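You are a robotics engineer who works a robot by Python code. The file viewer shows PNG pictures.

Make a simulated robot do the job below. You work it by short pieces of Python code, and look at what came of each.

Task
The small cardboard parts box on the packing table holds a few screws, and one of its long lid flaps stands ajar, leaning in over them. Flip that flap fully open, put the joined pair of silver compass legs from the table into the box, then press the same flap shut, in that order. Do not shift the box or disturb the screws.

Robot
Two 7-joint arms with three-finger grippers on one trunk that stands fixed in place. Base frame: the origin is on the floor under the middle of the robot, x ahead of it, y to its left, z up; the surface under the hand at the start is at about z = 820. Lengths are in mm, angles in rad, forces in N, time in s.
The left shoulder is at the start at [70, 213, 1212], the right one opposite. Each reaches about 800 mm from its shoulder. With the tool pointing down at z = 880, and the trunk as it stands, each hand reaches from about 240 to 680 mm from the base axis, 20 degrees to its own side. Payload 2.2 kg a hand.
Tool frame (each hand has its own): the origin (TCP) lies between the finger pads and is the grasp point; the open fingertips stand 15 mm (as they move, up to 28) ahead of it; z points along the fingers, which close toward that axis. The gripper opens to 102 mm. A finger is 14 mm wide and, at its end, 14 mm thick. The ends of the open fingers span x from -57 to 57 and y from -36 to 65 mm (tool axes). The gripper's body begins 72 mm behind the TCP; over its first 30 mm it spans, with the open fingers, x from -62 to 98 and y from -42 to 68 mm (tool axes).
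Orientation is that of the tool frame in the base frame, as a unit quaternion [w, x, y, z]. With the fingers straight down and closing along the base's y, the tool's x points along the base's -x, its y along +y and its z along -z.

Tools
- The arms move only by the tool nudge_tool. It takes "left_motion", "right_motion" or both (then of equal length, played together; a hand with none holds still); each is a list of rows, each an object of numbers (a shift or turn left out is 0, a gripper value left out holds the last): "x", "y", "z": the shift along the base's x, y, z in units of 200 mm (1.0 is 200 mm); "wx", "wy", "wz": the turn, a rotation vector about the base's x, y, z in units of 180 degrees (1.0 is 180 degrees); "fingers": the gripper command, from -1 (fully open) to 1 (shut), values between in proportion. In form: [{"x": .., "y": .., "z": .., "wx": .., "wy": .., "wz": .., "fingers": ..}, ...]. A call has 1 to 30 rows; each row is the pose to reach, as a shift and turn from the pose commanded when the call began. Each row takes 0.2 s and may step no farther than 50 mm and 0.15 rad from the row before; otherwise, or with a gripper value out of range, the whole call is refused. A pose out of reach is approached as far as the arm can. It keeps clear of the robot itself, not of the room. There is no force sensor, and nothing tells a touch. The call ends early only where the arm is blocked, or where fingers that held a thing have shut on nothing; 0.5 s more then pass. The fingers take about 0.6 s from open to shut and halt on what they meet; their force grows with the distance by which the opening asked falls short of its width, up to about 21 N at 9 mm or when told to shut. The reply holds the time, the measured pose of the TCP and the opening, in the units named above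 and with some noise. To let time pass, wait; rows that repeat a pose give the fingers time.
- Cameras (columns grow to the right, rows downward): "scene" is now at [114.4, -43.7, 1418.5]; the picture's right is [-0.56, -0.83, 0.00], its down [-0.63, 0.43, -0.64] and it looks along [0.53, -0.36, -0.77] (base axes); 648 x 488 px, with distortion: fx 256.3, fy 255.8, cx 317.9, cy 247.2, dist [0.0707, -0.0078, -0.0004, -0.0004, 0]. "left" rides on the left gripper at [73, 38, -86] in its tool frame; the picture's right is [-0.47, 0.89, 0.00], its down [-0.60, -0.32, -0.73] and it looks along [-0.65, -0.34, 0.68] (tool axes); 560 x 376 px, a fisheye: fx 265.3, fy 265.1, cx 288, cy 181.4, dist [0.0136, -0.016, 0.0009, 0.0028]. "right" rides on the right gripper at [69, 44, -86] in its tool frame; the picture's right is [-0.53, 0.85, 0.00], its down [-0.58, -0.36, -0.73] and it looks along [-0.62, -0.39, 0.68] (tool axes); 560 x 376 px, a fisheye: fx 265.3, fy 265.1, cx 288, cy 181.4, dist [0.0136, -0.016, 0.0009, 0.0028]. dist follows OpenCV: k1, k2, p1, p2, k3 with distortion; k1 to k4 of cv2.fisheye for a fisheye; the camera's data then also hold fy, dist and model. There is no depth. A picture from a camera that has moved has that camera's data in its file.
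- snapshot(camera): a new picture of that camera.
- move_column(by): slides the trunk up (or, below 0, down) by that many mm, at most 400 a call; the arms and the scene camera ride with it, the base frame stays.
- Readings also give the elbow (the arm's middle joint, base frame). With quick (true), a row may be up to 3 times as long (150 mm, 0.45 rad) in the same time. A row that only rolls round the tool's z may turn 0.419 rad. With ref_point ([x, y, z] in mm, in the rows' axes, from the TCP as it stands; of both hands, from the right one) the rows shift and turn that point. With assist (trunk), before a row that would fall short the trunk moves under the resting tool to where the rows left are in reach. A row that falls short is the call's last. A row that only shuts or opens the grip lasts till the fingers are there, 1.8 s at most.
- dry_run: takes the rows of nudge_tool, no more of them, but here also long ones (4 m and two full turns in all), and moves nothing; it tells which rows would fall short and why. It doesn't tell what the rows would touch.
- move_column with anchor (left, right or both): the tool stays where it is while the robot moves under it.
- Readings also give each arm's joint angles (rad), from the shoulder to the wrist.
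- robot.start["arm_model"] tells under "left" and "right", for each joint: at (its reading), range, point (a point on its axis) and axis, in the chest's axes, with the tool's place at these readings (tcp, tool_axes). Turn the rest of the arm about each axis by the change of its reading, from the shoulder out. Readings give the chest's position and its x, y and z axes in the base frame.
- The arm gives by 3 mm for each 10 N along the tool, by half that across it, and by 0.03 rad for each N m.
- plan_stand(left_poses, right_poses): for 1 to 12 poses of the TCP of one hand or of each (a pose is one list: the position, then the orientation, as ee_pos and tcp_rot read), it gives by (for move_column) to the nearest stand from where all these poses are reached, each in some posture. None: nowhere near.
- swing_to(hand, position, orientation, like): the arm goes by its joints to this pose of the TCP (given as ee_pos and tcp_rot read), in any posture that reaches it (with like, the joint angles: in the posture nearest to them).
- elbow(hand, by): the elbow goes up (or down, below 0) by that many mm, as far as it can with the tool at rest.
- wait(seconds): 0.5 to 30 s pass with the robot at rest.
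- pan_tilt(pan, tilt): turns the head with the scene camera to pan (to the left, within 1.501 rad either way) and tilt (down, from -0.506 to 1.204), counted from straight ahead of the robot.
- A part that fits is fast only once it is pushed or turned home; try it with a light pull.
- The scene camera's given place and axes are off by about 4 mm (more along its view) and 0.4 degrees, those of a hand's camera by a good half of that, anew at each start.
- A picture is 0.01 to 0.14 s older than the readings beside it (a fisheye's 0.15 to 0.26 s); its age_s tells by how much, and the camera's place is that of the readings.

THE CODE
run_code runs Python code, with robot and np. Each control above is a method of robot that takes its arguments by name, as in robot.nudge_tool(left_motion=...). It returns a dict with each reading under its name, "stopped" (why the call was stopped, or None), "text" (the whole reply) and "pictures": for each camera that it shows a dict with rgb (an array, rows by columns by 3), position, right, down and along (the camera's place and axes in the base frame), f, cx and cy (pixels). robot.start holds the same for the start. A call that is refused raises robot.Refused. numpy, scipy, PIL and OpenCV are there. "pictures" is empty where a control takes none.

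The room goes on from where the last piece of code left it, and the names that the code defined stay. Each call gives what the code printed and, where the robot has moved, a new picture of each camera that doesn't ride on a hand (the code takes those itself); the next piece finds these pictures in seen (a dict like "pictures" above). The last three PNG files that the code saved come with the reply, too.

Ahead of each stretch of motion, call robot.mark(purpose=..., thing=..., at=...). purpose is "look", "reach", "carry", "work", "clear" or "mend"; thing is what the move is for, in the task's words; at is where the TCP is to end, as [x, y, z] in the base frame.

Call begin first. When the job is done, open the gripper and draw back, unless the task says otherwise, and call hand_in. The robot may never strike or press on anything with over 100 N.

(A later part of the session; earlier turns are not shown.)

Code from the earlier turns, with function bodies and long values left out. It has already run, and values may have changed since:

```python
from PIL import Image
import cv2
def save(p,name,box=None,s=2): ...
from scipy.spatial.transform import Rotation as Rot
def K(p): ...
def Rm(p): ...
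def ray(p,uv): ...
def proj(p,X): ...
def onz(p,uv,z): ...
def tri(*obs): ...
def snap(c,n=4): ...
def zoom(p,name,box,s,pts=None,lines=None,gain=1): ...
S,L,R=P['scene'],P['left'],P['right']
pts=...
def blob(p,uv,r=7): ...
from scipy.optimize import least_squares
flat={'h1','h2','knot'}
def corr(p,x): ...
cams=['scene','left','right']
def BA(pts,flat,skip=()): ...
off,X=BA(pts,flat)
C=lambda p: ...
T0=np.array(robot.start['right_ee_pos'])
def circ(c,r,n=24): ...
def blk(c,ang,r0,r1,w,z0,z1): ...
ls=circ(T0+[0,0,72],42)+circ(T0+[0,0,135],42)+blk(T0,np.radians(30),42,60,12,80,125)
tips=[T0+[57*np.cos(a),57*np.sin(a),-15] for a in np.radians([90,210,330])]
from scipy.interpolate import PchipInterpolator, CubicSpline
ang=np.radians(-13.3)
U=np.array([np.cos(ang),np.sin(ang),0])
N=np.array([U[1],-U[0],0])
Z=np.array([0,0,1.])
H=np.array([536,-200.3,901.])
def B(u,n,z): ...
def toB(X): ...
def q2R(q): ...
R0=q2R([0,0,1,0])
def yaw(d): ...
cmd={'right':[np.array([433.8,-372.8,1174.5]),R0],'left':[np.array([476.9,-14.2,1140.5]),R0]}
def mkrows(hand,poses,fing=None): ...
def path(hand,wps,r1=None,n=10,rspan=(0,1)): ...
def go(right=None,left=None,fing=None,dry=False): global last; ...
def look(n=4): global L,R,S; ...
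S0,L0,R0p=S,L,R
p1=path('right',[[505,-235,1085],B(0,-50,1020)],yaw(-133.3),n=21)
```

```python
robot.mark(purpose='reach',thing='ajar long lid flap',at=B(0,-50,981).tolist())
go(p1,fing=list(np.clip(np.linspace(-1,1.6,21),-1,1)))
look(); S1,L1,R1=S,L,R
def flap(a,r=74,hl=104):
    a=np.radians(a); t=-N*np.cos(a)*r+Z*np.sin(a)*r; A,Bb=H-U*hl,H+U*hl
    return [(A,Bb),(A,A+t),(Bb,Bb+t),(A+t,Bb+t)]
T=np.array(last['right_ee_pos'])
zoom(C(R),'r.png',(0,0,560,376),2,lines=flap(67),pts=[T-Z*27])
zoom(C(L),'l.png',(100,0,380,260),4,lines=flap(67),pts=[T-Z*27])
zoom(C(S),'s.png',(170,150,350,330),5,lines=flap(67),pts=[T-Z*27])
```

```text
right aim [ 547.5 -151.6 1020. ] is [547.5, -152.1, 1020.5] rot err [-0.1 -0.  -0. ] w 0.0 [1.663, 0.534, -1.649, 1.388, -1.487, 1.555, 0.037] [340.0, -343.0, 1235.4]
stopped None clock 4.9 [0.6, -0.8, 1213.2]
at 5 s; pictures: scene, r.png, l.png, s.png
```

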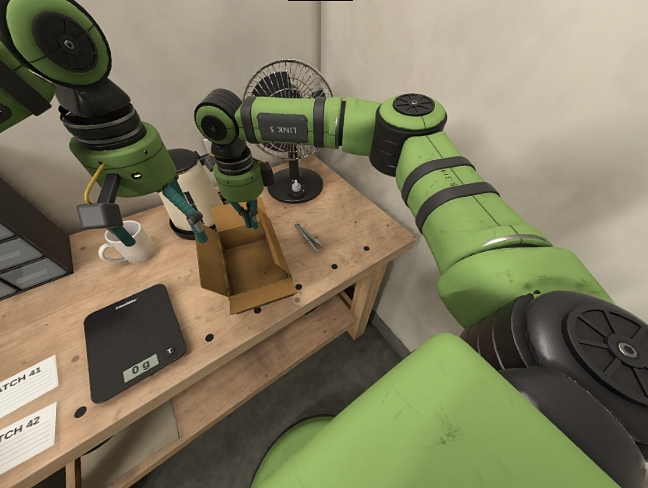

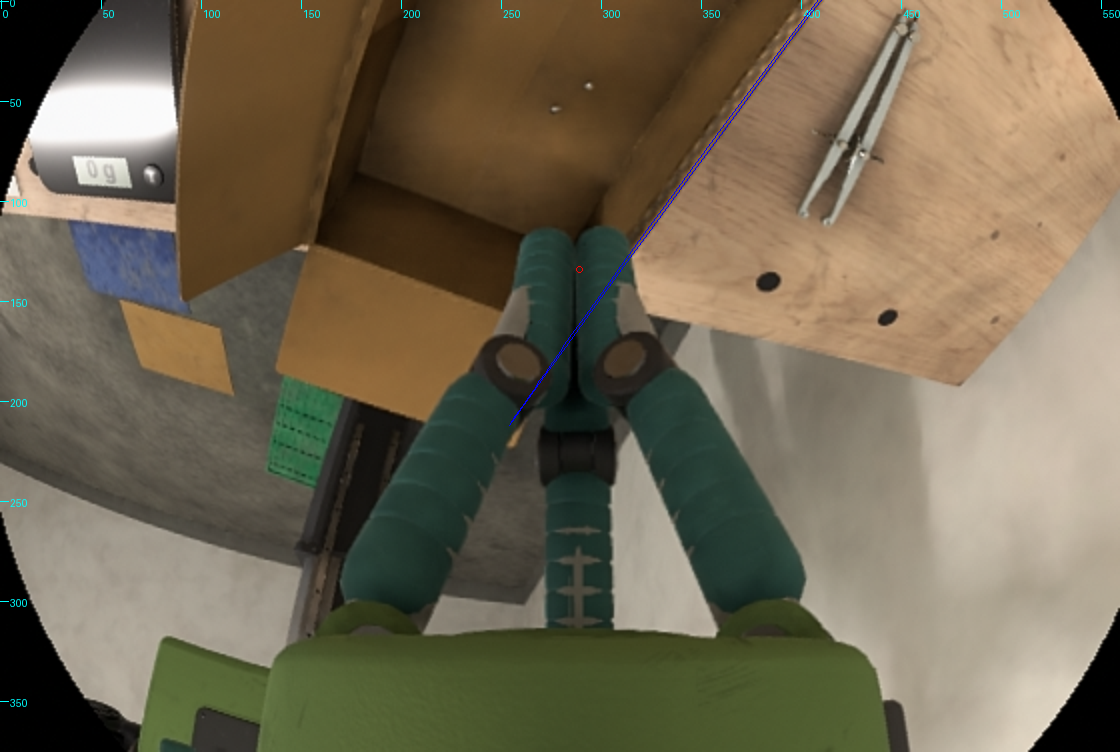

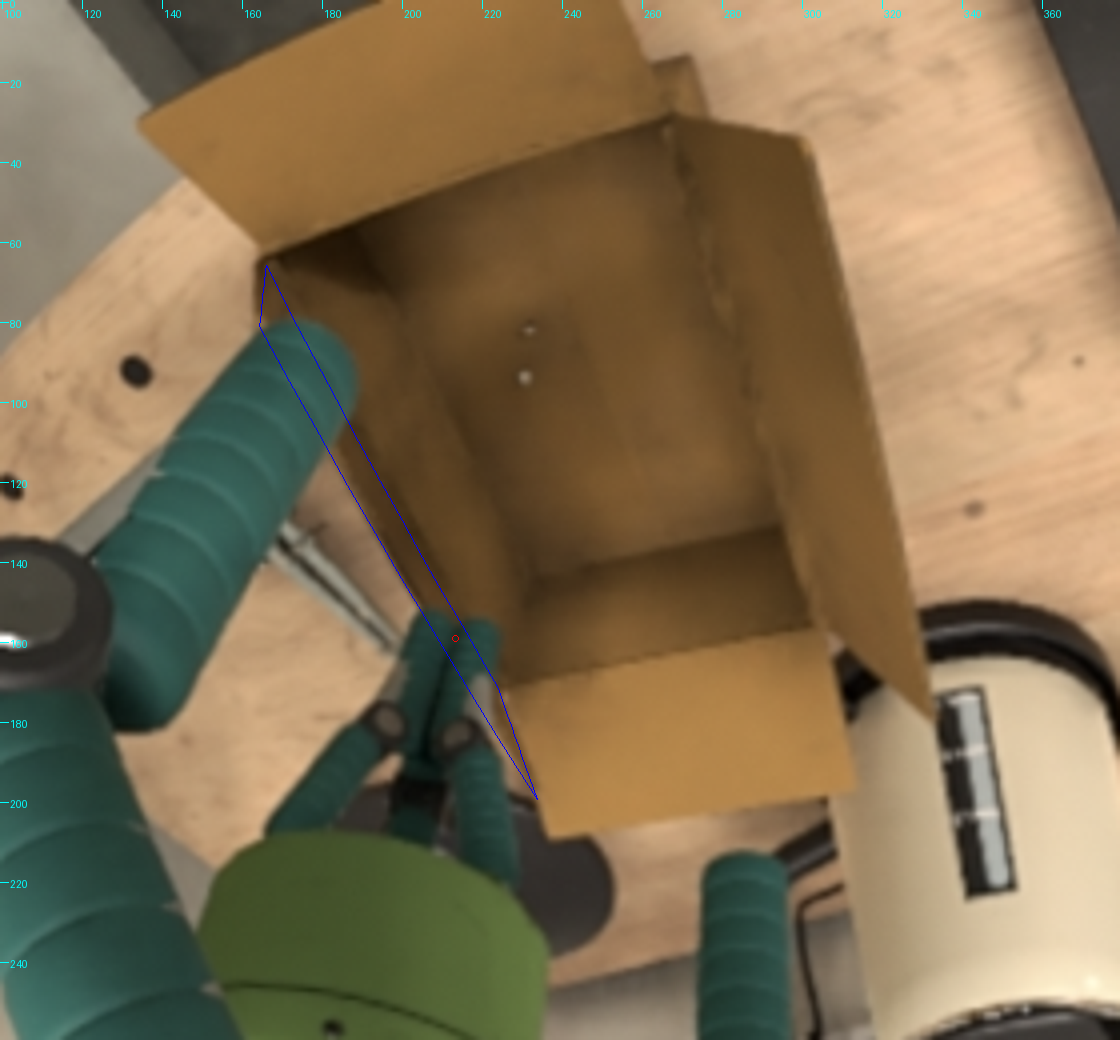

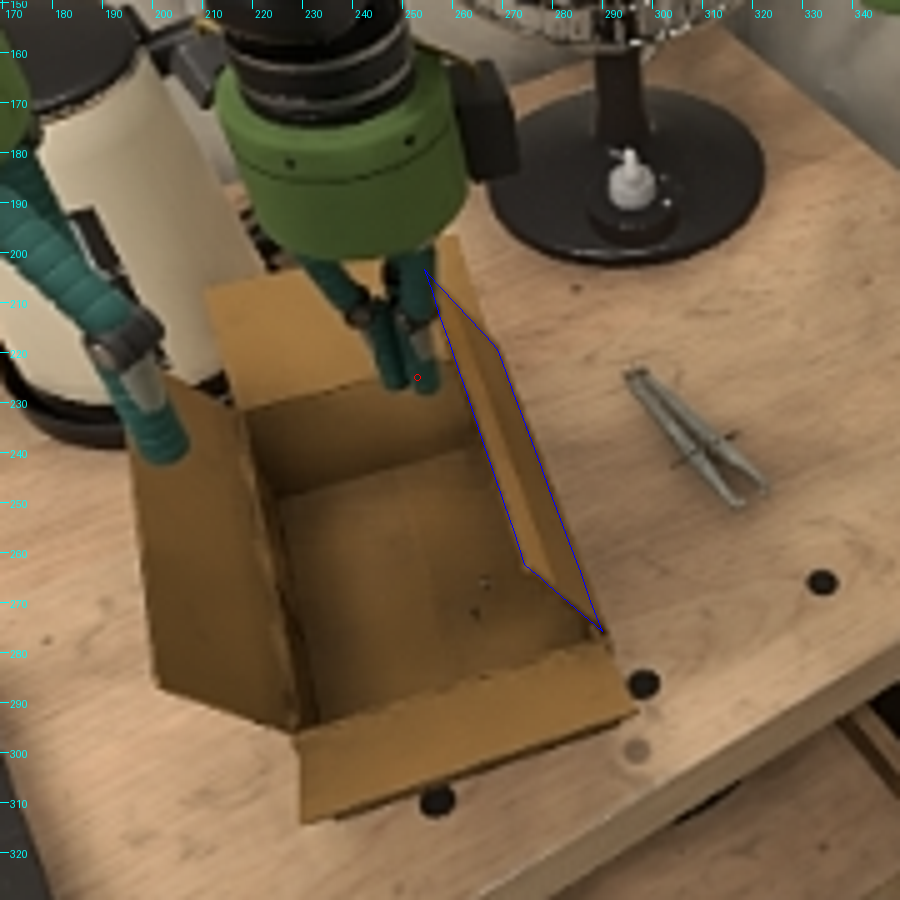

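```python
zoom(R1,'r.png',(385,0,475,120),9)
zoom(R1,'l.png',(150,0,330,130),6,gain=1.6)
print(blob(R1,(384,140),9),blob(R1,(443.5,158),9))
```

```text
(np.float64(383.68), np.float64(140.41)) (np.float64(443.36), np.float64(158.39))
at 5 s; pictures: r.png, l.png
```

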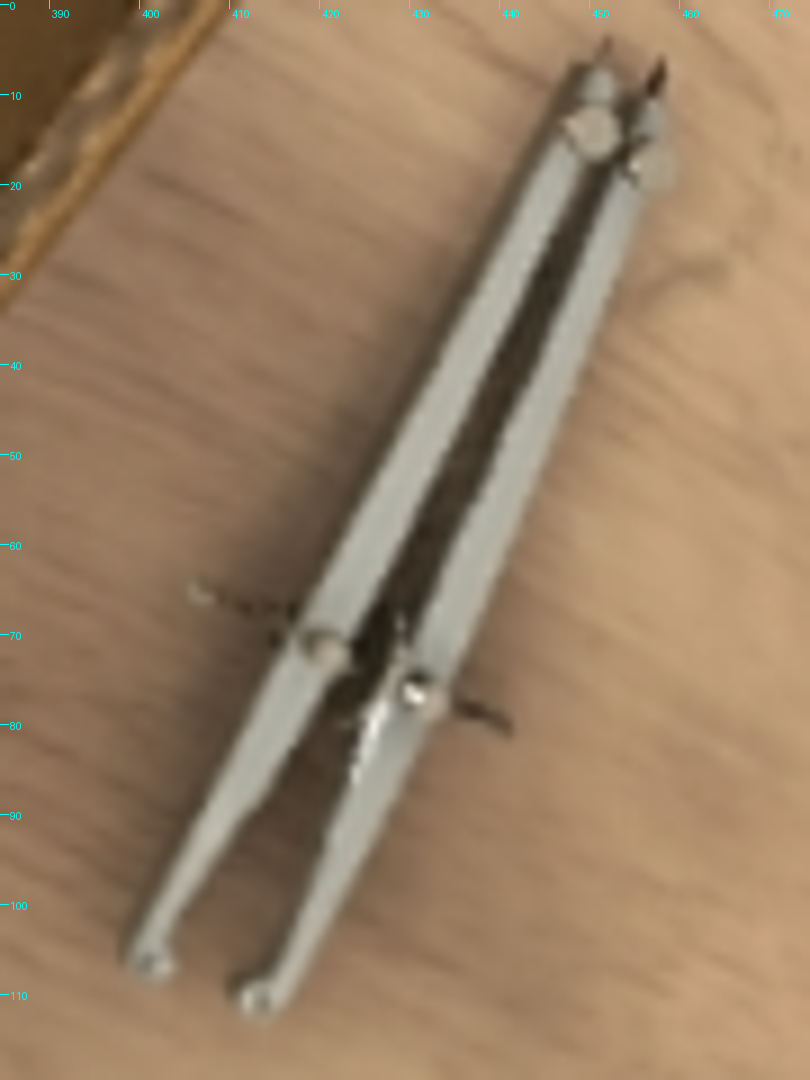

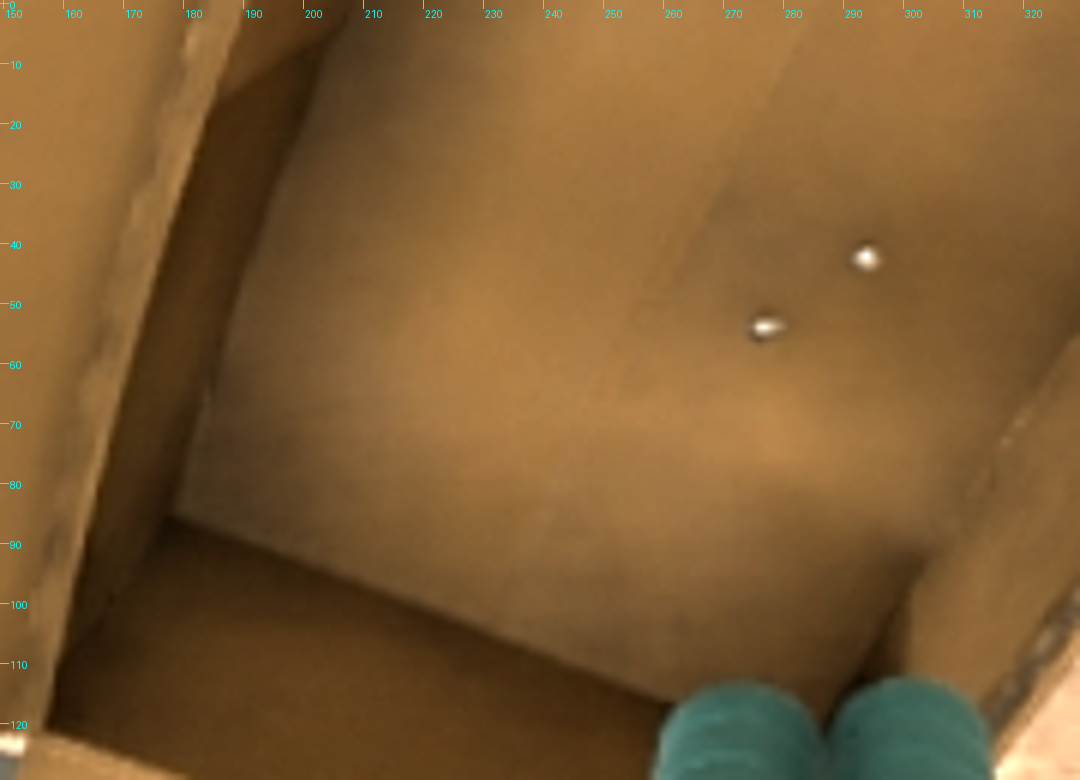

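```python
pts['h1'].append((R1,(443.36,158.39))); pts['h2'].append((R1,(383.68,140.41)))
pts['screw1'].append((R1,(293.9,42.6))); pts['screw2'].append((R1,(277.1,54.2)))
pts['compA'].append((R1,(401.2,106.5))); pts['compB'].append((R1,(413.5,110.6)))
pts['compTip'].append((R1,(454,10))); pts['compC'].append((R1,(425.5,73.5)))
pts['spL']=[(R0p,(370.3,52.7)),(R1,(405.3,64.6))]; pts['spR']=[(R0p,(341.2,66)),(R1,(441.7,80.8))]
pts['pinL']=[(R0p,(362.3,57)),(R1,(420.8,72))]
pts['rimNL'].append((R1,(155.5,121.5))); pts['leftN'].append((R1,(91.5,150)))
pts['corner'].append((R1,(481,192.7)))
pts['nearL']=[(S0,(229.9,314.5)),(R1,(138,185))]
off,X=BA(pts,flat)
for k in X: print(k,X[k].round(1),toB(X[k]))
for z in (822,826,830): print(z,toB(onz(C(R1),(178,85.5),z)),toB(onz(C(L0),(295,130.5),z)),toB(onz(C(S0),(225.5,249.5),z)))
# fingertip reach from the hand picture
for uv in [(272.5,113),(301,112.5)]:
    o,d=ray(C(R1),uv); 
    print([ (onz(C(R1),uv,T[2]-k)-T).round(1) for k in (24,26,28,30)])
```

```text
cost 19.931666478456528 table 818.0428346001411
scene [-1.9  0.8 -2.3] [-0.22 -0.09 -0.05]
left [-0.3  0.6  3.9] [-0.06  0.04 -0.04]
right [-0.3  0.8  0.4] [-0.12 -0.02  0.01]
farflapL [734.3 -99.9 935.3] [ 169.9 -143.3  935.3]
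farflapR [ 700.5 -235.   937.9] [168.1  -4.1 937.9]
rimFL [668.9 -86.1 903.5] [ 103.1 -141.7  903.5]
rimNL [466.  -36.  900.4] [-105.9 -143.8  900.4]
rimNR [ 433.7 -178.4  899.3] [-104.6    2.2  899.3]
rimFR [ 642.6 -224.9  899.6] [109.5  -0.5 899.6]
ajarF [ 642.3 -196.7  968. ] [102.6 -28.  968. ]
leftN [475.3   1.5 962.7] [-105.5 -182.5  962.7]
leftF [678.3 -46.8 966.4] [ 103.1 -182.1  966.4]
nearR [ 371.1 -161.3  931.4] [-169.4    0.   931.4]
screw1 [ 545.9 -158.2  828.5] [ -0.1 -43.2 828.5]
screw2 [ 528.8 -144.   828.5] [-20.  -53.1 828.5]
compTip [ 648.2 -316.3  821.4] [135.9  87.1 821.4]
compA [ 509.8 -306.   832.4] [ -1.2 108.9 832.4]
compB [ 510.  -325.7  832.2] [  3.5 128.1 832.2]
compC [ 561.  -316.7  827.6] [ 51.1 107.6 827.6]
knot [ 743.7 -327.9  818. ] [231.5  76.4 818. ]
h1 [ 443.7 -440.1  818.1] [-34.7 254.6 818.1]
h2 [ 444.6 -319.8  818. ] [-61.4 137.3 818. ]
corner [ 391.  -597.   817.3] [-49.8 419.4 817.3]
spL [ 561.  -288.3  825.2] [ 44.6  79.9 825.2]
spR [ 560.9 -345.5  825.4] [ 57.6 135.6 825.4]
pinL [ 561.2 -306.5  832.3] [ 48.9  97.6 832.3]
nearL [403.4 -21.7 934.2] [-170.1 -143.3  934.2]
822 [-107.3 -145.3  822. ] [ 108.1 -127.8  822. ] [ 108.3 -142.4  822. ]
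826 [-104.7 -144.5  826. ] [ 105.3 -128.4  826. ] [ 104.6 -141.8  826. ]
830 [-102.2 -143.7  830. ] [ 102.5 -129.   830. ] [ 100.9 -141.3  830. ]
[array([ 11.3,  11.5, -24. ]), array([ 10.1,  11.4, -26. ]), array([  8.8,  11.2, -28. ]), array([  7.5,  11. , -30. ])]
[array([ 15. ,  -1.7, -24. ]), array([ 13.8,  -2.1, -26. ]), array([ 12.6,  -2.5, -28. ]), array([ 11.4,  -3. , -30. ])]
at 5 s; pictures: none, as the robot has not moved
```

```python
H=B(0,0.5,900.)
def pushpose(a,rc=62):
    r=np.radians(a)
    if a<=90: return B(0,-74*np.cos(r)-12.5,900+74*np.sin(r)-16+28)
    return B(0,-rc*np.cos(r)-5.5*np.sin(r)-7,900+rc*np.sin(r)-5.5*np.cos(r)-4+28)
Ro=yaw(-133.3)
def shift(p,q,box):
    f=lambda p:cv2.GaussianBlur(p['rgb'][box[1]:box[3],box[0]:box[2]].astype(np.float32)[:,:,2],(0,0),.8)
    w=np.eye(2,3,dtype=np.float32)
    try: cc,w=cv2.findTransformECC(f(p),f(q),w,cv2.MOTION_TRANSLATION)
    except Exception as e: return 'fail'
    return w[:,2].round(2),round(cc,3)
def boxcheck():
    print('scene: nearL',shift(S0,S,(220,303,242,324)),'leftN',shift(S0,S,(192,276,212,296)),'ref',shift(S0,S,(199,327,219,347)))
    print('left: leftN',shift(L0,L,(262,6,312,48)),'farL',shift(L0,L,(300,165,340,205)),'ref',shift(L0,L,(380,65,420,95)))
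def show(a):
    look(); boxcheck()
    ls=sum([flap(x) for x in np.atleast_1d(a)],[])
    zoom(C(R),'r.png',(0,0,560,376),2,lines=ls)
    zoom(C(L),'l.png',(100,0,380,260),3,lines=ls)
    zoom(C(S),'s.png',(170,150,350,330),5,lines=ls)
go(path('right',[B(0,-50,992),B(0,-46,981)],n=5))
robot.mark(purpose='work',thing='ajar long lid flap: flip it open',at=pushpose(120).tolist())
go([(B(0,-42,980.5),Ro)]+[(pushpose(a),Ro) for a in (70,73,75)])
show(75)
```

```text
right aim [ 546.5 -156.   981. ] is [546.6, -155.4, 979.7] rot err [-0.1 -0.  -0. ] w 0.0 [1.614, 0.545, -1.702, 1.4, -1.515, 1.47, 0.035] [344.2, -345.4, 1220.8]
stopped None clock 6.4 [0.7, -1.0, 1213.9]
right aim [ 543.2 -170.   983.5] is [542.8, -170.5, 981.9] rot err [-0.1 -0.  -0. ] w 0.0 [1.618, 0.586, -1.7, 1.429, -1.517, 1.475, 0.024] [335.8, -356.3, 1222.9]
stopped None clock 7.6 [0.6, -0.8, 1213.9]
scene: nearL (array([ 4.32, -1.63], dtype=float32), 0.941) leftN (array([ 4.39, -1.81], dtype=float32), 0.998) ref (array([ 0.04, -0.01], dtype=float32), 0.997)
left: leftN (array([-7.02,  2.58], dtype=float32), 0.99) farL (array([-0.2 ,  0.35], dtype=float32), 0.866) ref (array([0.02, 0.  ], dtype=float32), 1.0)
at 8 s; pictures: scene, r.png, l.png, s.png
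```

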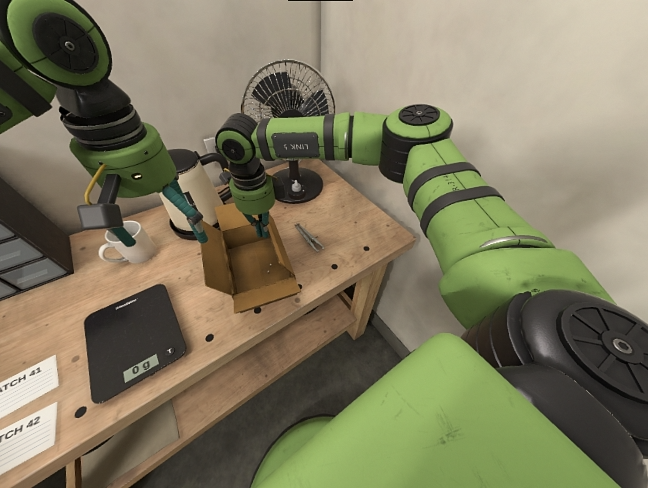

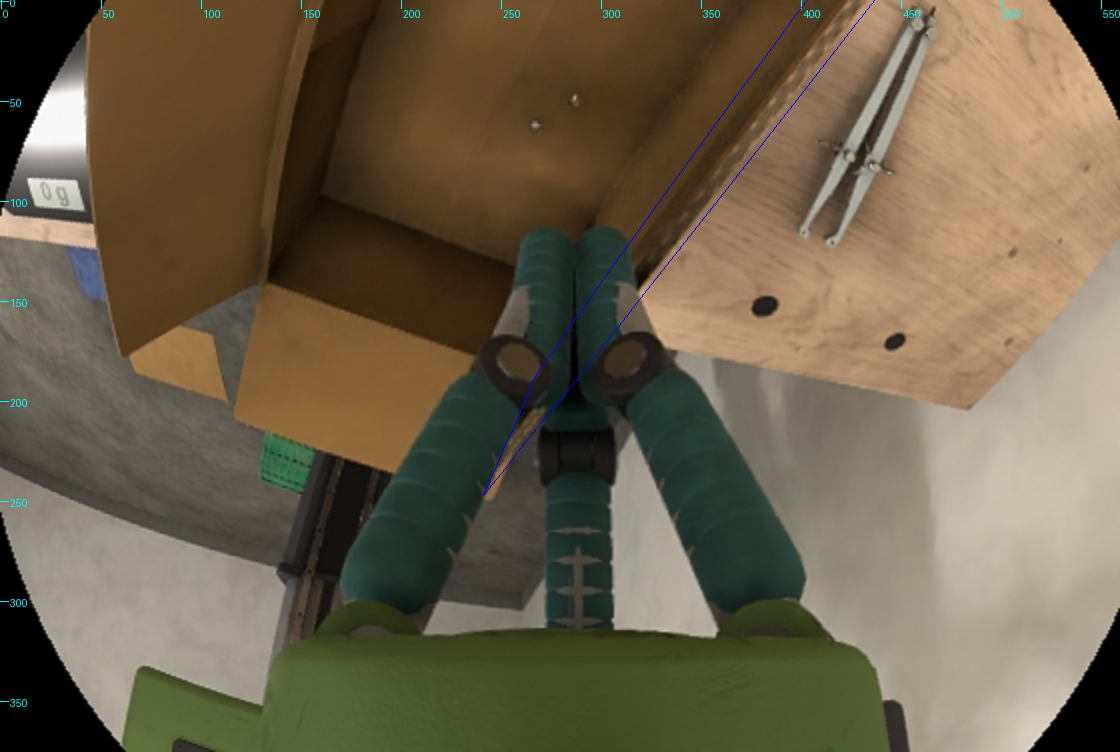

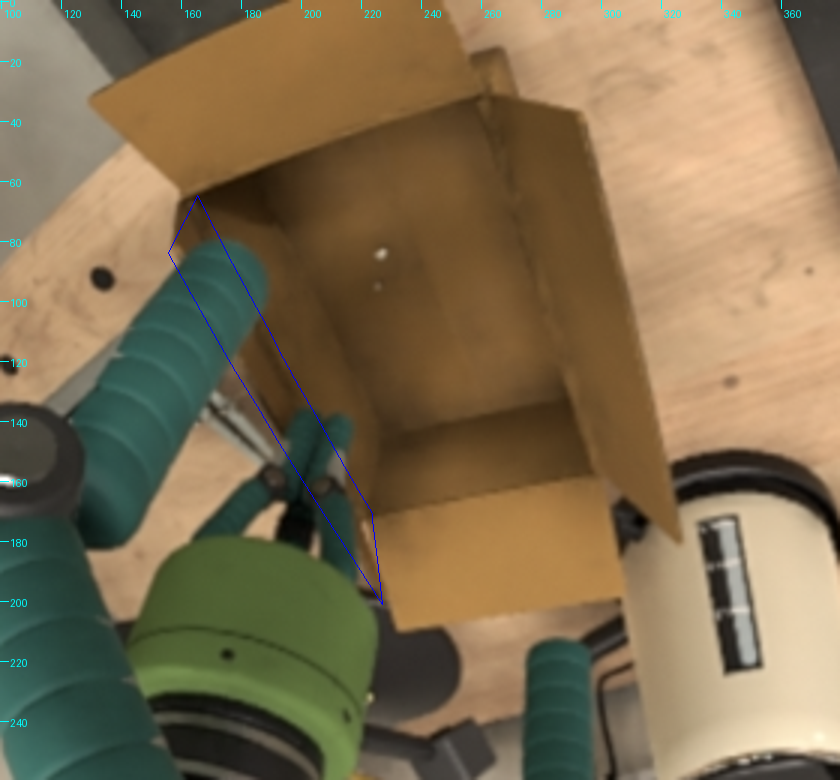

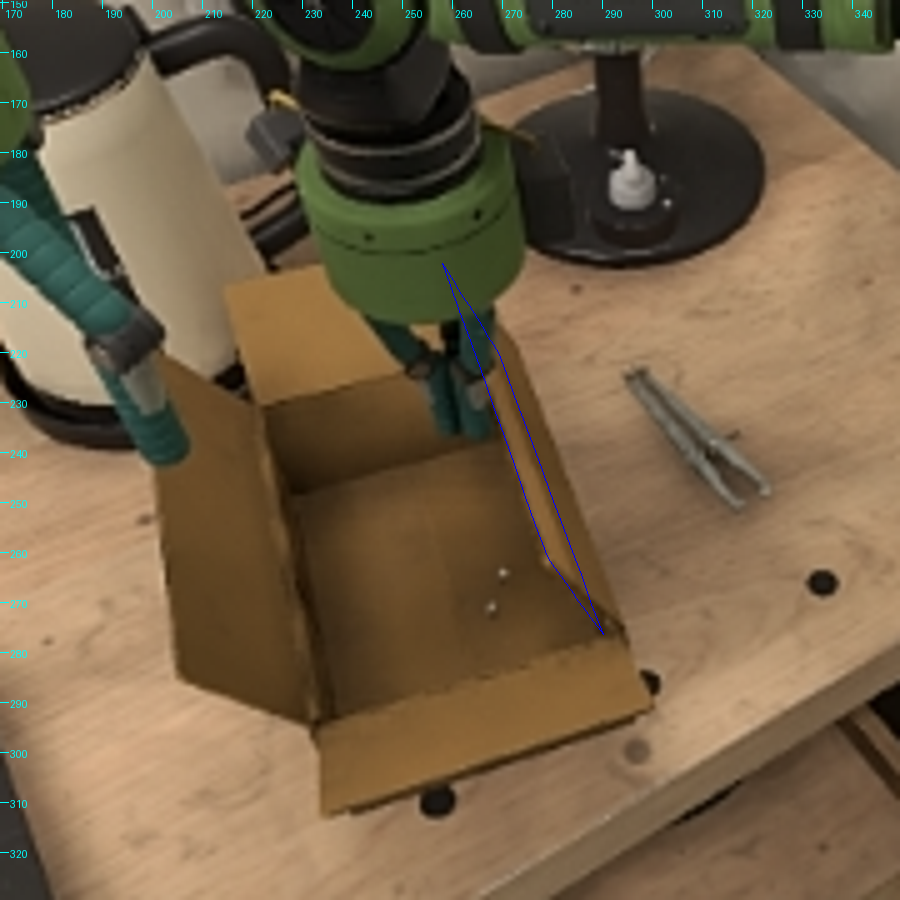

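```python
S2,L2,R2=S,L,R
def pair(p,q,box,s,name):
    zoom(p,'a.png',box,s);zoom(q,'b.png',box,s)
    a,b=Image.open('a.png'),Image.open('b.png'); im=Image.new('RGB',(a.width*2,a.height)); im.paste(a,(0,0)); im.paste(b,(a.width,0)); im.save(name)
zoom(S,'s.png',(185,185,335,325),7)
zoom(L,'l.png',(120,0,360,220),5)
zoom(R,'r.png',(30,30,310,260),4)
```

```text
at 8 s; pictures: s.png, l.png, r.png
```

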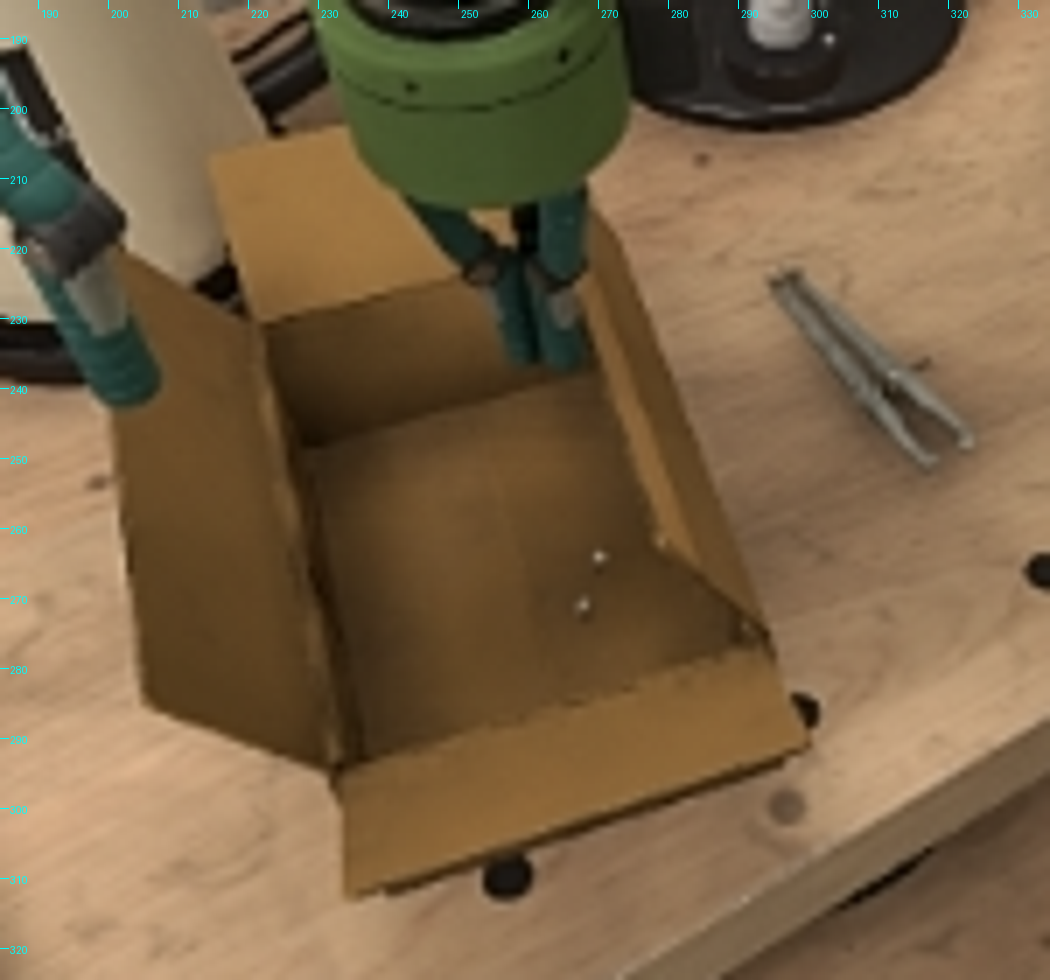

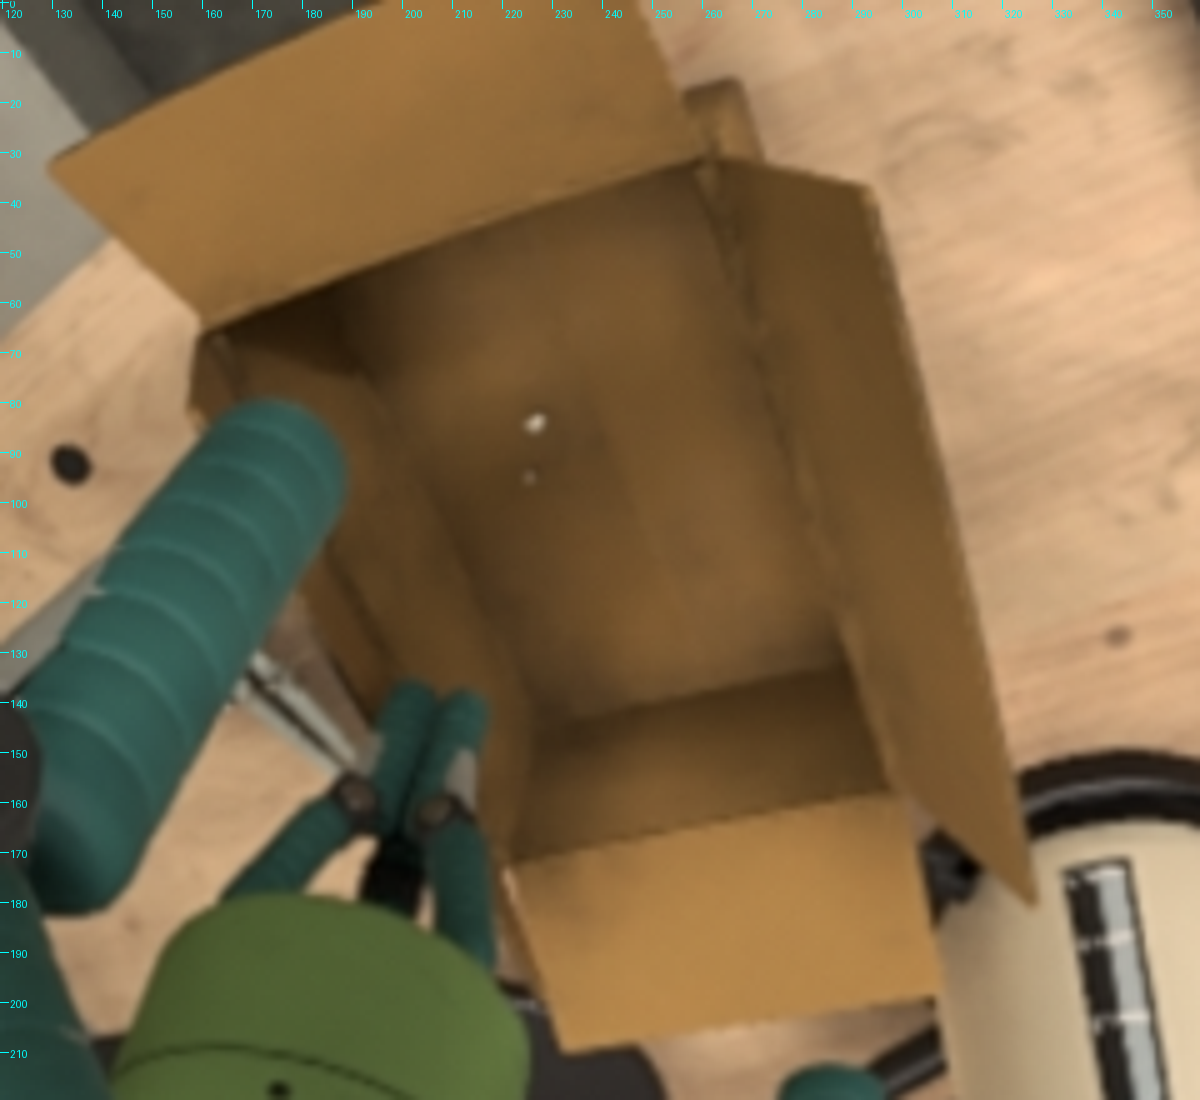

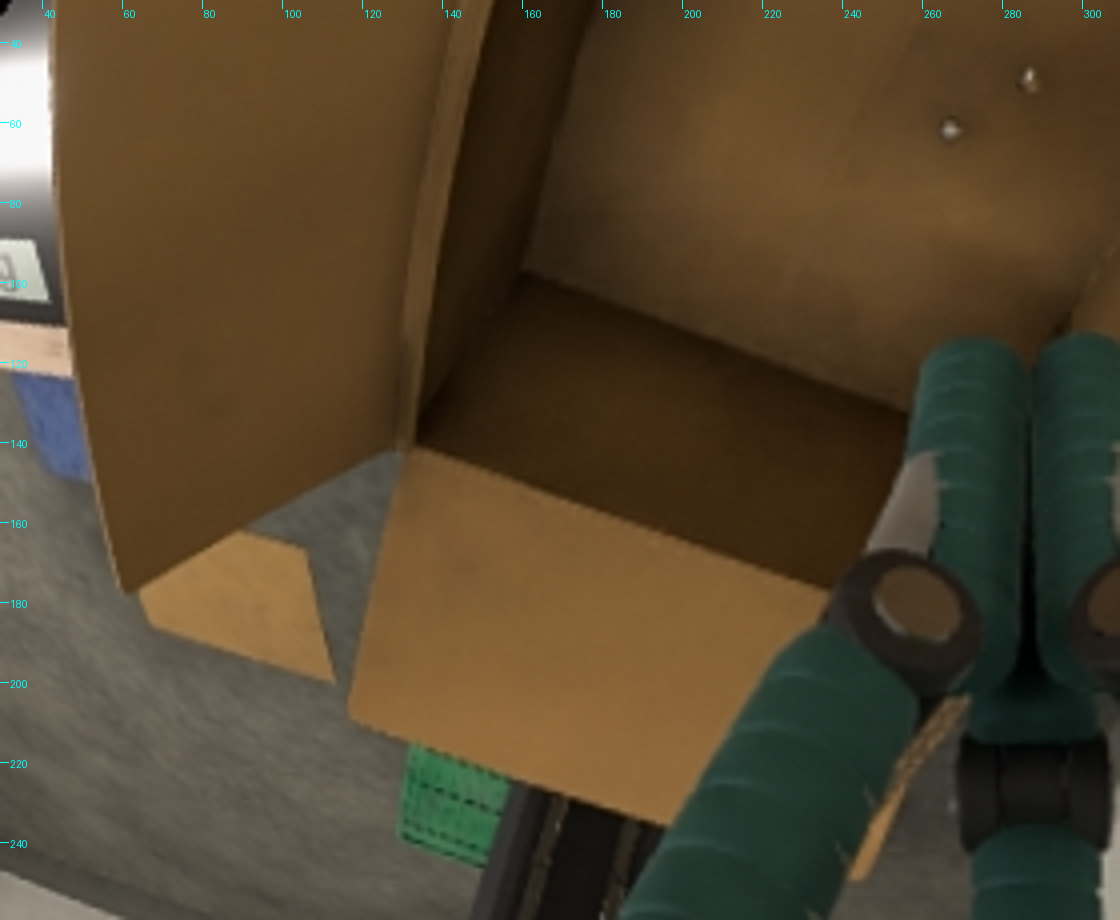

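```python
def disp(k,p,uv):
    p0,uv0=[o for o in pts[k] if o[0]['cam']==p['cam']][0]
    z=X[k][2]; return (toB(onz(C(p),uv,z))-toB(onz(C(p0),uv0,z)))[:2]
zs=lambda x,y:(185+x/7-.5,185+y/7-.5); zl=lambda x,y:(120+x/5-.5,y/5-.5)
for k,p,uv in [('farflapL',S,zs(209,154)),('leftN',S,zs(146,703)),('nearL',S,zs(347,899)),('nearR',S,zs(812,743)),('screw1',S,zs(600,557)),('screw2',S,zs(583,605)),
  ('farflapL',L,zl(945,992)),('farflapR',L,zl(564,1052)),('leftF',L,zl(1036,908)),('leftN',L,zl(874,186)),('nearR',L,zl(47,167)),('screw1',L,zl(529,478)),('screw2',L,zl(536,423))]:
    print(k,p['cam'],disp(k,p,uv))
zr=lambda x,y:(30+x/4-.5,30+y/4-.5)
for k,uv,u in [('leftN tip',zr(123,594),-105),('leftN root',zr(392,452),-105),('rim',zr(415,447),-105),('floor',zr(524,270),-104)]:
    o,d=ray(C(R),uv); t=(u-(o-B(0,0,0))@U)/(d@U); print(k,toB(o+t*d))
print(toB(tri((C(R),zr(123,594)),(C(L),zl(874,186)),(C(S),zs(146,703)))[0]))
print(toB(tri((C(R),zr(392,452)),(C(L),zl(722,158)),(C(S),zs(326,772)))[0]))
print('ajar near tip',toB(tri((C(R),zr(858,880)),(C(L),zl(190,412)),(C(S),zs(660,545)))[0]))
```

```text
farflapL scene [ 1.3 10.1]
leftN scene [1.  8.4]
nearL scene [0.4 8. ]
nearR scene [1.2 7.3]
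screw1 scene [ 3.2 11.5]
screw2 scene [ 3.2 10. ]
farflapL left [0.  8.6]
farflapR left [-0.8  9.1]
leftF left [-0.9  9.1]
leftN left [1.4 7.4]
nearR left [0.  8.1]
screw1 left [0.4 9.4]
screw2 left [ 1.1 10.1]
leftN tip [-105.  -174.2  964.9]
leftN root [-105.  -137.6  906.1]
rim [-105.  -133.4  902.3]
floor [-104.  -135.4  827.5]
[-104.9 -174.5  964.7]
[-105.7 -138.8  904.4]
ajar near tip [-105.7  -19.3  970.4]
at 8 s; pictures: none, as the robot has not moved
```

```python
t=np.radians(30.5); dL=N*np.sin(t)-Z*np.cos(t); mL=-N*np.cos(t)-Z*np.sin(t)
RL=Rot.from_matrix(np.c_[np.cross(mL,dL),mL,dL])
edge=B(-10,-173.8,965.3)
GL=edge-1.8*mL+7*dL; preL=GL-50*dL
pl=path('left',[preL-40*dL+[-25,-8,0],preL],RL,n=11,rspan=(0,.85))
r=go(left=pl+[(GL,RL)],dry=True)
def go(right=None,left=None,fing=None,lf=None,dry=False):
    global last
    kw={}
    if right: kw['right_motion']=mkrows('right',right,fing)
    if left: kw['left_motion']=mkrows('left',left,lf)
    if dry: r=robot.dry_run(**kw); print(r['text']); return r
    r=robot.nudge_tool(**kw); last=r
    for h,ps in (('right',right),('left',left)):
        if not ps: continue
        if r['stopped']: cmd[h]=[np.array(r[h+'_ee_pos']),q2R(r[h+'_tcp_rot'])]
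        else: cmd[h]=[np.array(ps[-1][0]),ps[-1][1]]
    for h in ('right','left'):
        print(h,'aim',np.round(cmd[h][0],1),'is',r[h+'_ee_pos'],'rot err',np.degrees((q2R(r[h+'_tcp_rot'])*cmd[h][1].inv()).as_rotvec()).round(1),'w',r[h+'_width'],r[h+'_joint angles'],r[h+'_elbow'])
    print('stopped',r['stopped'],'clock',r['clock'],r['chest position'])
    if r['stopped']: print(r['text'])
    return r
fw=lambda w:1-2*w/100.
if 'every row is in reach' in r['text']:
    robot.mark(purpose='reach',thing='cardboard parts box: steady it by its open left flap',at=GL.tolist())
    go(left=pl,lf=list(np.linspace(-1,fw(56),11)))
    look(); S3,L3,R3=S,L,R
    e=lambda u,r:edge+U*(u+10)+dL*r
    ls=[(e(-105,0),e(104,0)),(e(-105,70),e(104,70)),(e(-105,0),e(-105,70)),(e(104,0),e(104,70))]
    zoom(C(L),'l.png',(0,0,560,376),2,lines=ls)
    zoom(C(R),'r.png',(0,0,560,376),2,lines=ls)
    zoom(C(S),'s.png',(130,150,350,330),5,lines=ls)
```

```text
every row is in reach
right aim [ 543.2 -170.   983.5] is [542.7, -170.9, 981.7] rot err [-0.1 -0.  -0. ] w 0.0 [1.62, 0.586, -1.7, 1.429, -1.515, 1.477, 0.024] [339.4, -355.4, 1222.5]
left aim [ 570.8   -9.6 1003.3] is [570.5, -9.0, 1003.5] rot err [-0.1  0.1  0.1] w 54.6 [1.386, 0.232, -1.267, 0.983, -1.391, 1.436, -2.674] [367.9, 257.0, 1162.3]
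stopped None clock 10.4 [0.2, -0.6, 1212.1]
at 10 s; pictures: scene, l.png, r.png, s.png
```

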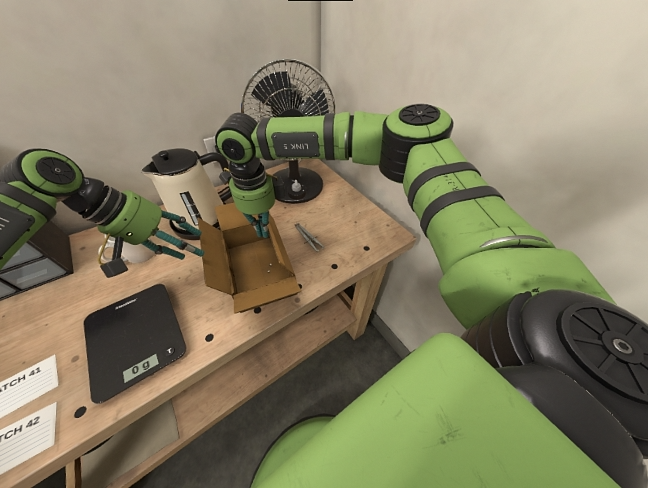

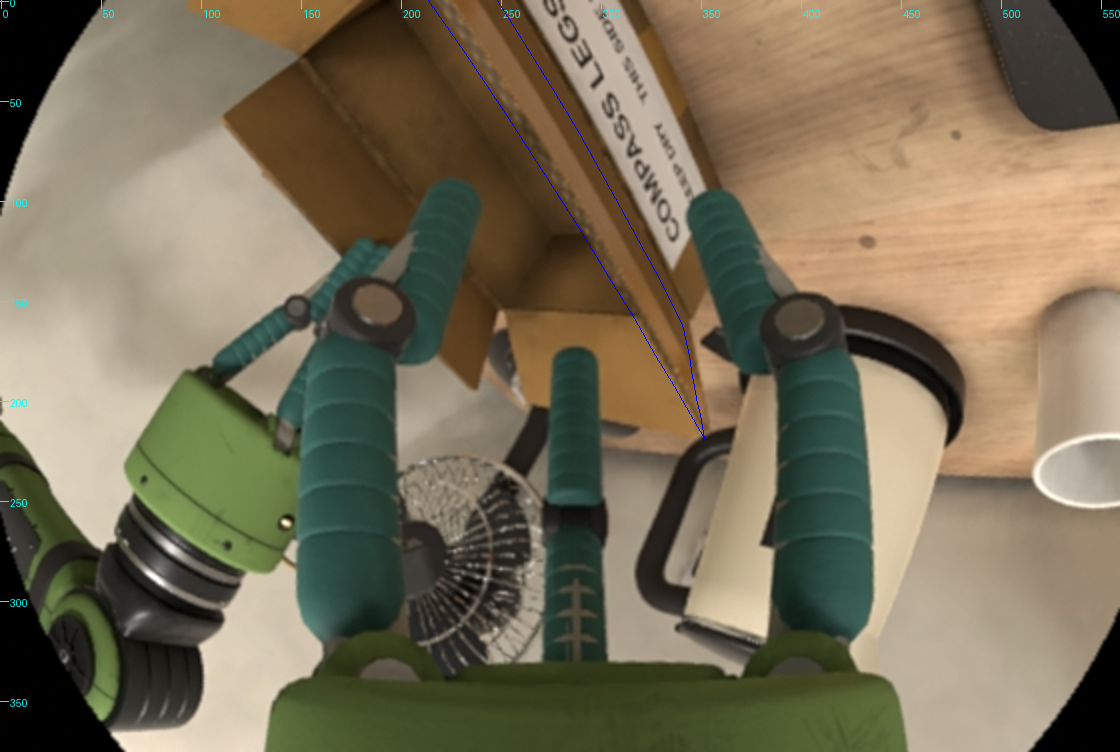

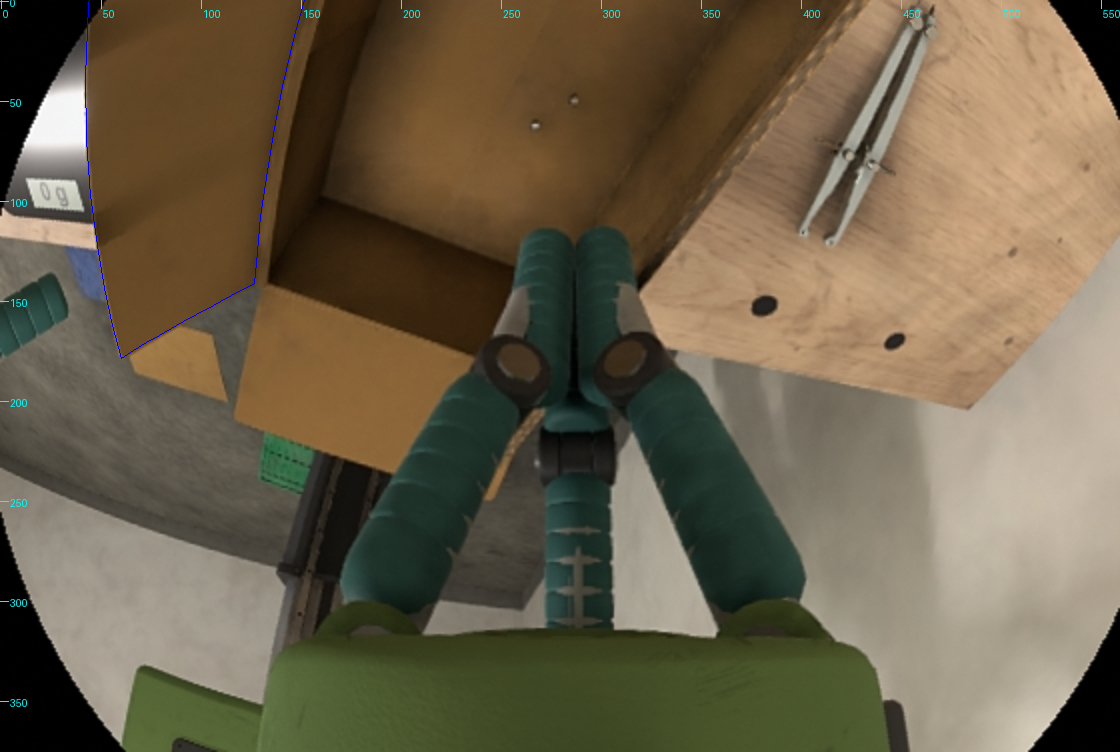

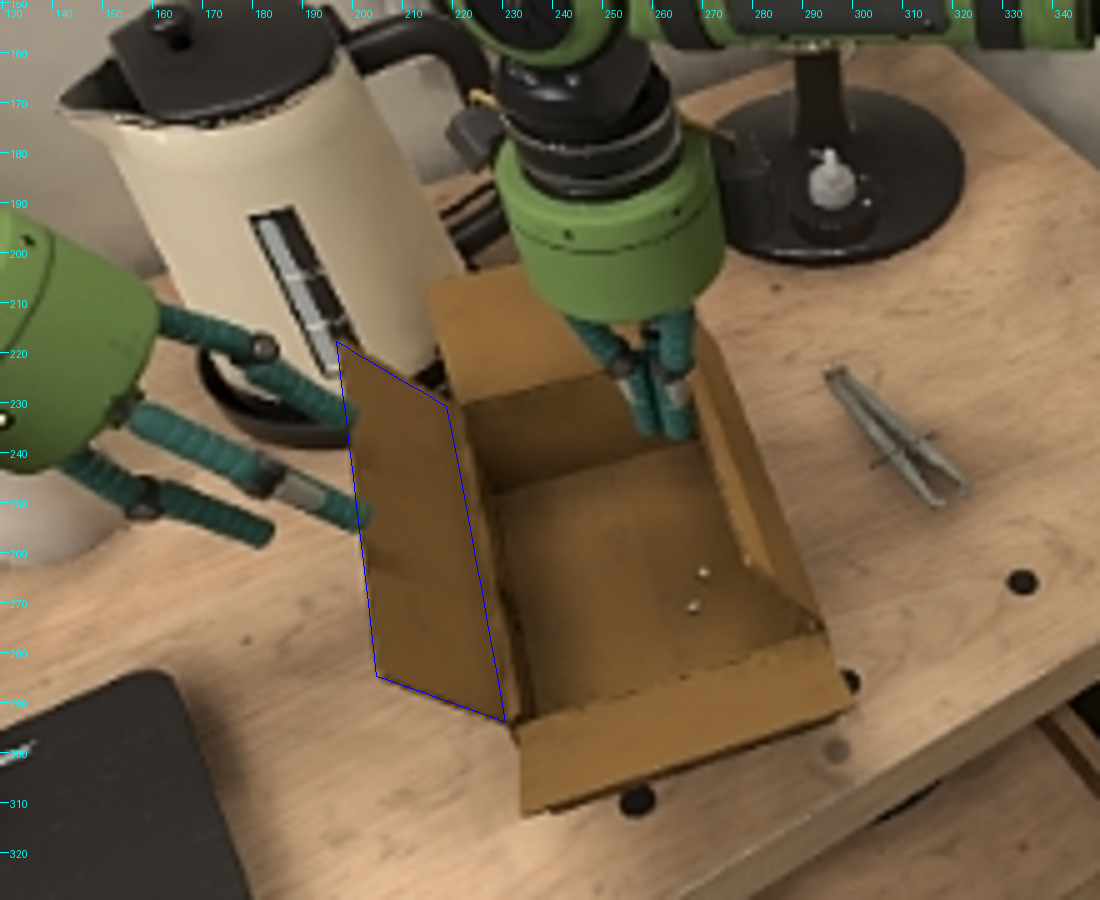

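```python
zoom(C(L),'l.png',(205,0,365,225),5,gain=1.4)
g=L['rgb'].astype(int)
for v in (20,80,140):
    u0={20:222,80:265,140:300}[v]
    print(v,[(u,int(g[v,u,0])) for u in range(u0,u0+52,1)])
```

```text
20 [(222, 90), (223, 92), (224, 93), (225, 94), (226, 96), (227, 99), (228, 99), (229, 99), (230, 101), (231, 107), (232, 106), (233, 104), (234, 106), (235, 113), (236, 128), (237, 136), (238, 136), (239, 134), (240, 134), (241, 132), (242, 133), (243, 132), (244, 131), (245, 132), (246, 132), (247, 132), (248, 132), (249, 132), (250, 133), (251, 125), (252, 107), (253, 94), (254, 93), (255, 93), (256, 94), (257, 94), (258, 95), (259, 95), (260, 95), (261, 95), (262, 94), (263, 94), (264, 94), (265, 92), (266, 92), (267, 92), (268, 92), (269, 84), (270, 64), (271, 58), (272, 70), (273, 104)]
80 [(265, 80), (266, 82), (267, 82), (268, 83), (269, 85), (270, 90), (271, 94), (272, 91), (273, 85), (274, 84), (275, 96), (276, 114), (277, 128), (278, 132), (279, 133), (280, 133), (281, 132), (282, 131), (283, 134), (284, 134), (285, 133), (286, 132), (287, 130), (288, 120), (289, 102), (290, 94), (291, 93), (292, 94), (293, 94), (294, 95), (295, 94), (296, 93), (297, 92), (298, 93), (299, 93), (300, 92), (301, 92), (302, 94), (303, 92), (304, 80), (305, 68), (306, 78), (307, 115), (308, 154), (309, 173), (310, 175), (311, 177), (312, 181), (313, 184), (314, 186), (315, 188), (316, 187)]
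140 [(300, 90), (301, 90), (302, 89), (303, 88), (304, 85), (305, 85), (306, 91), (307, 108), (308, 110), (309, 105), (310, 99), (311, 105), (312, 119), (313, 128), (314, 130), (315, 131), (316, 131), (317, 132), (318, 131), (319, 130), (320, 129), (321, 127), (322, 115), (323, 102), (324, 96), (325, 96), (326, 94), (327, 94), (328, 93), (329, 94), (330, 93), (331, 94), (332, 94), (333, 93), (334, 86), (335, 78), (336, 86), (337, 97), (338, 100), (339, 100), (340, 102), (341, 104), (342, 104), (343, 106), (344, 108), (345, 110), (346, 110), (347, 112), (348, 113), (349, 112), (350, 111), (351, 106)]
at 10 s; pictures: l.png
```

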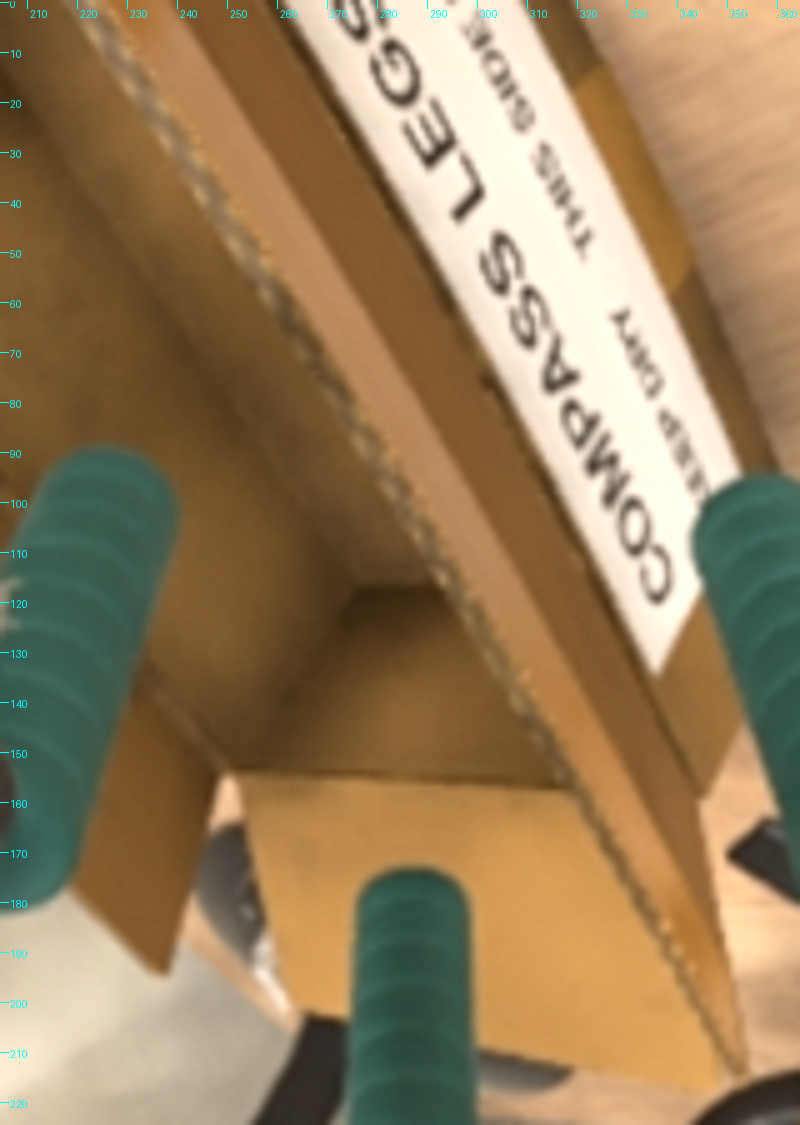

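```python
def intool(p,uv,depth):
    o,d=ray(p,uv); o=RL.inv().apply(o-preL); d=RL.inv().apply(d); return (o+d*(depth-o[2])/d[2]).round(1)
for p in (C(L),L):
    print('edge inner',[intool(p,uv,43) for uv in [(228,20),(268.7,80),(306.5,140)]])
    print('edge outer',[intool(p,uv,43) for uv in [(235.5,20),(275.7,80),(311.7,140),(354.5,214)]])
    print('root outer',[intool(p,uv,113) for uv in [(270,20),(304.3,80),(334.5,140)]])
```

```text
edge inner [array([60.8,  1.8, 43. ]), array([23.4,  2.3, 43. ]), array([-21.2,   2.5,  43. ])]
edge outer [array([58.9,  4.8, 43. ]), array([21.7,  5.4, 43. ]), array([-22.6,   5.3,  43. ]), array([-108.5,    6. ,   43. ])]
root outer [array([ 39.5,   7.2, 113. ]), array([-16.1,   7. , 113. ]), array([-84.4,   6. , 113. ])]
edge inner [array([63.5,  3. , 43. ]), array([25.5,  3.4, 43. ]), array([-19.9,   3.6,  43. ])]
edge outer [array([61.5,  6. , 43. ]), array([23.8,  6.6, 43. ]), array([-21.3,   6.5,  43. ]), array([-108.5,    7.2,   43. ])]
root outer [array([ 42.1,   8.7, 113. ]), array([-14.1,   8.5, 113. ]), array([-83.1,   7.4, 113. ])]
at 10 s; pictures: none, as the robot has not moved
```

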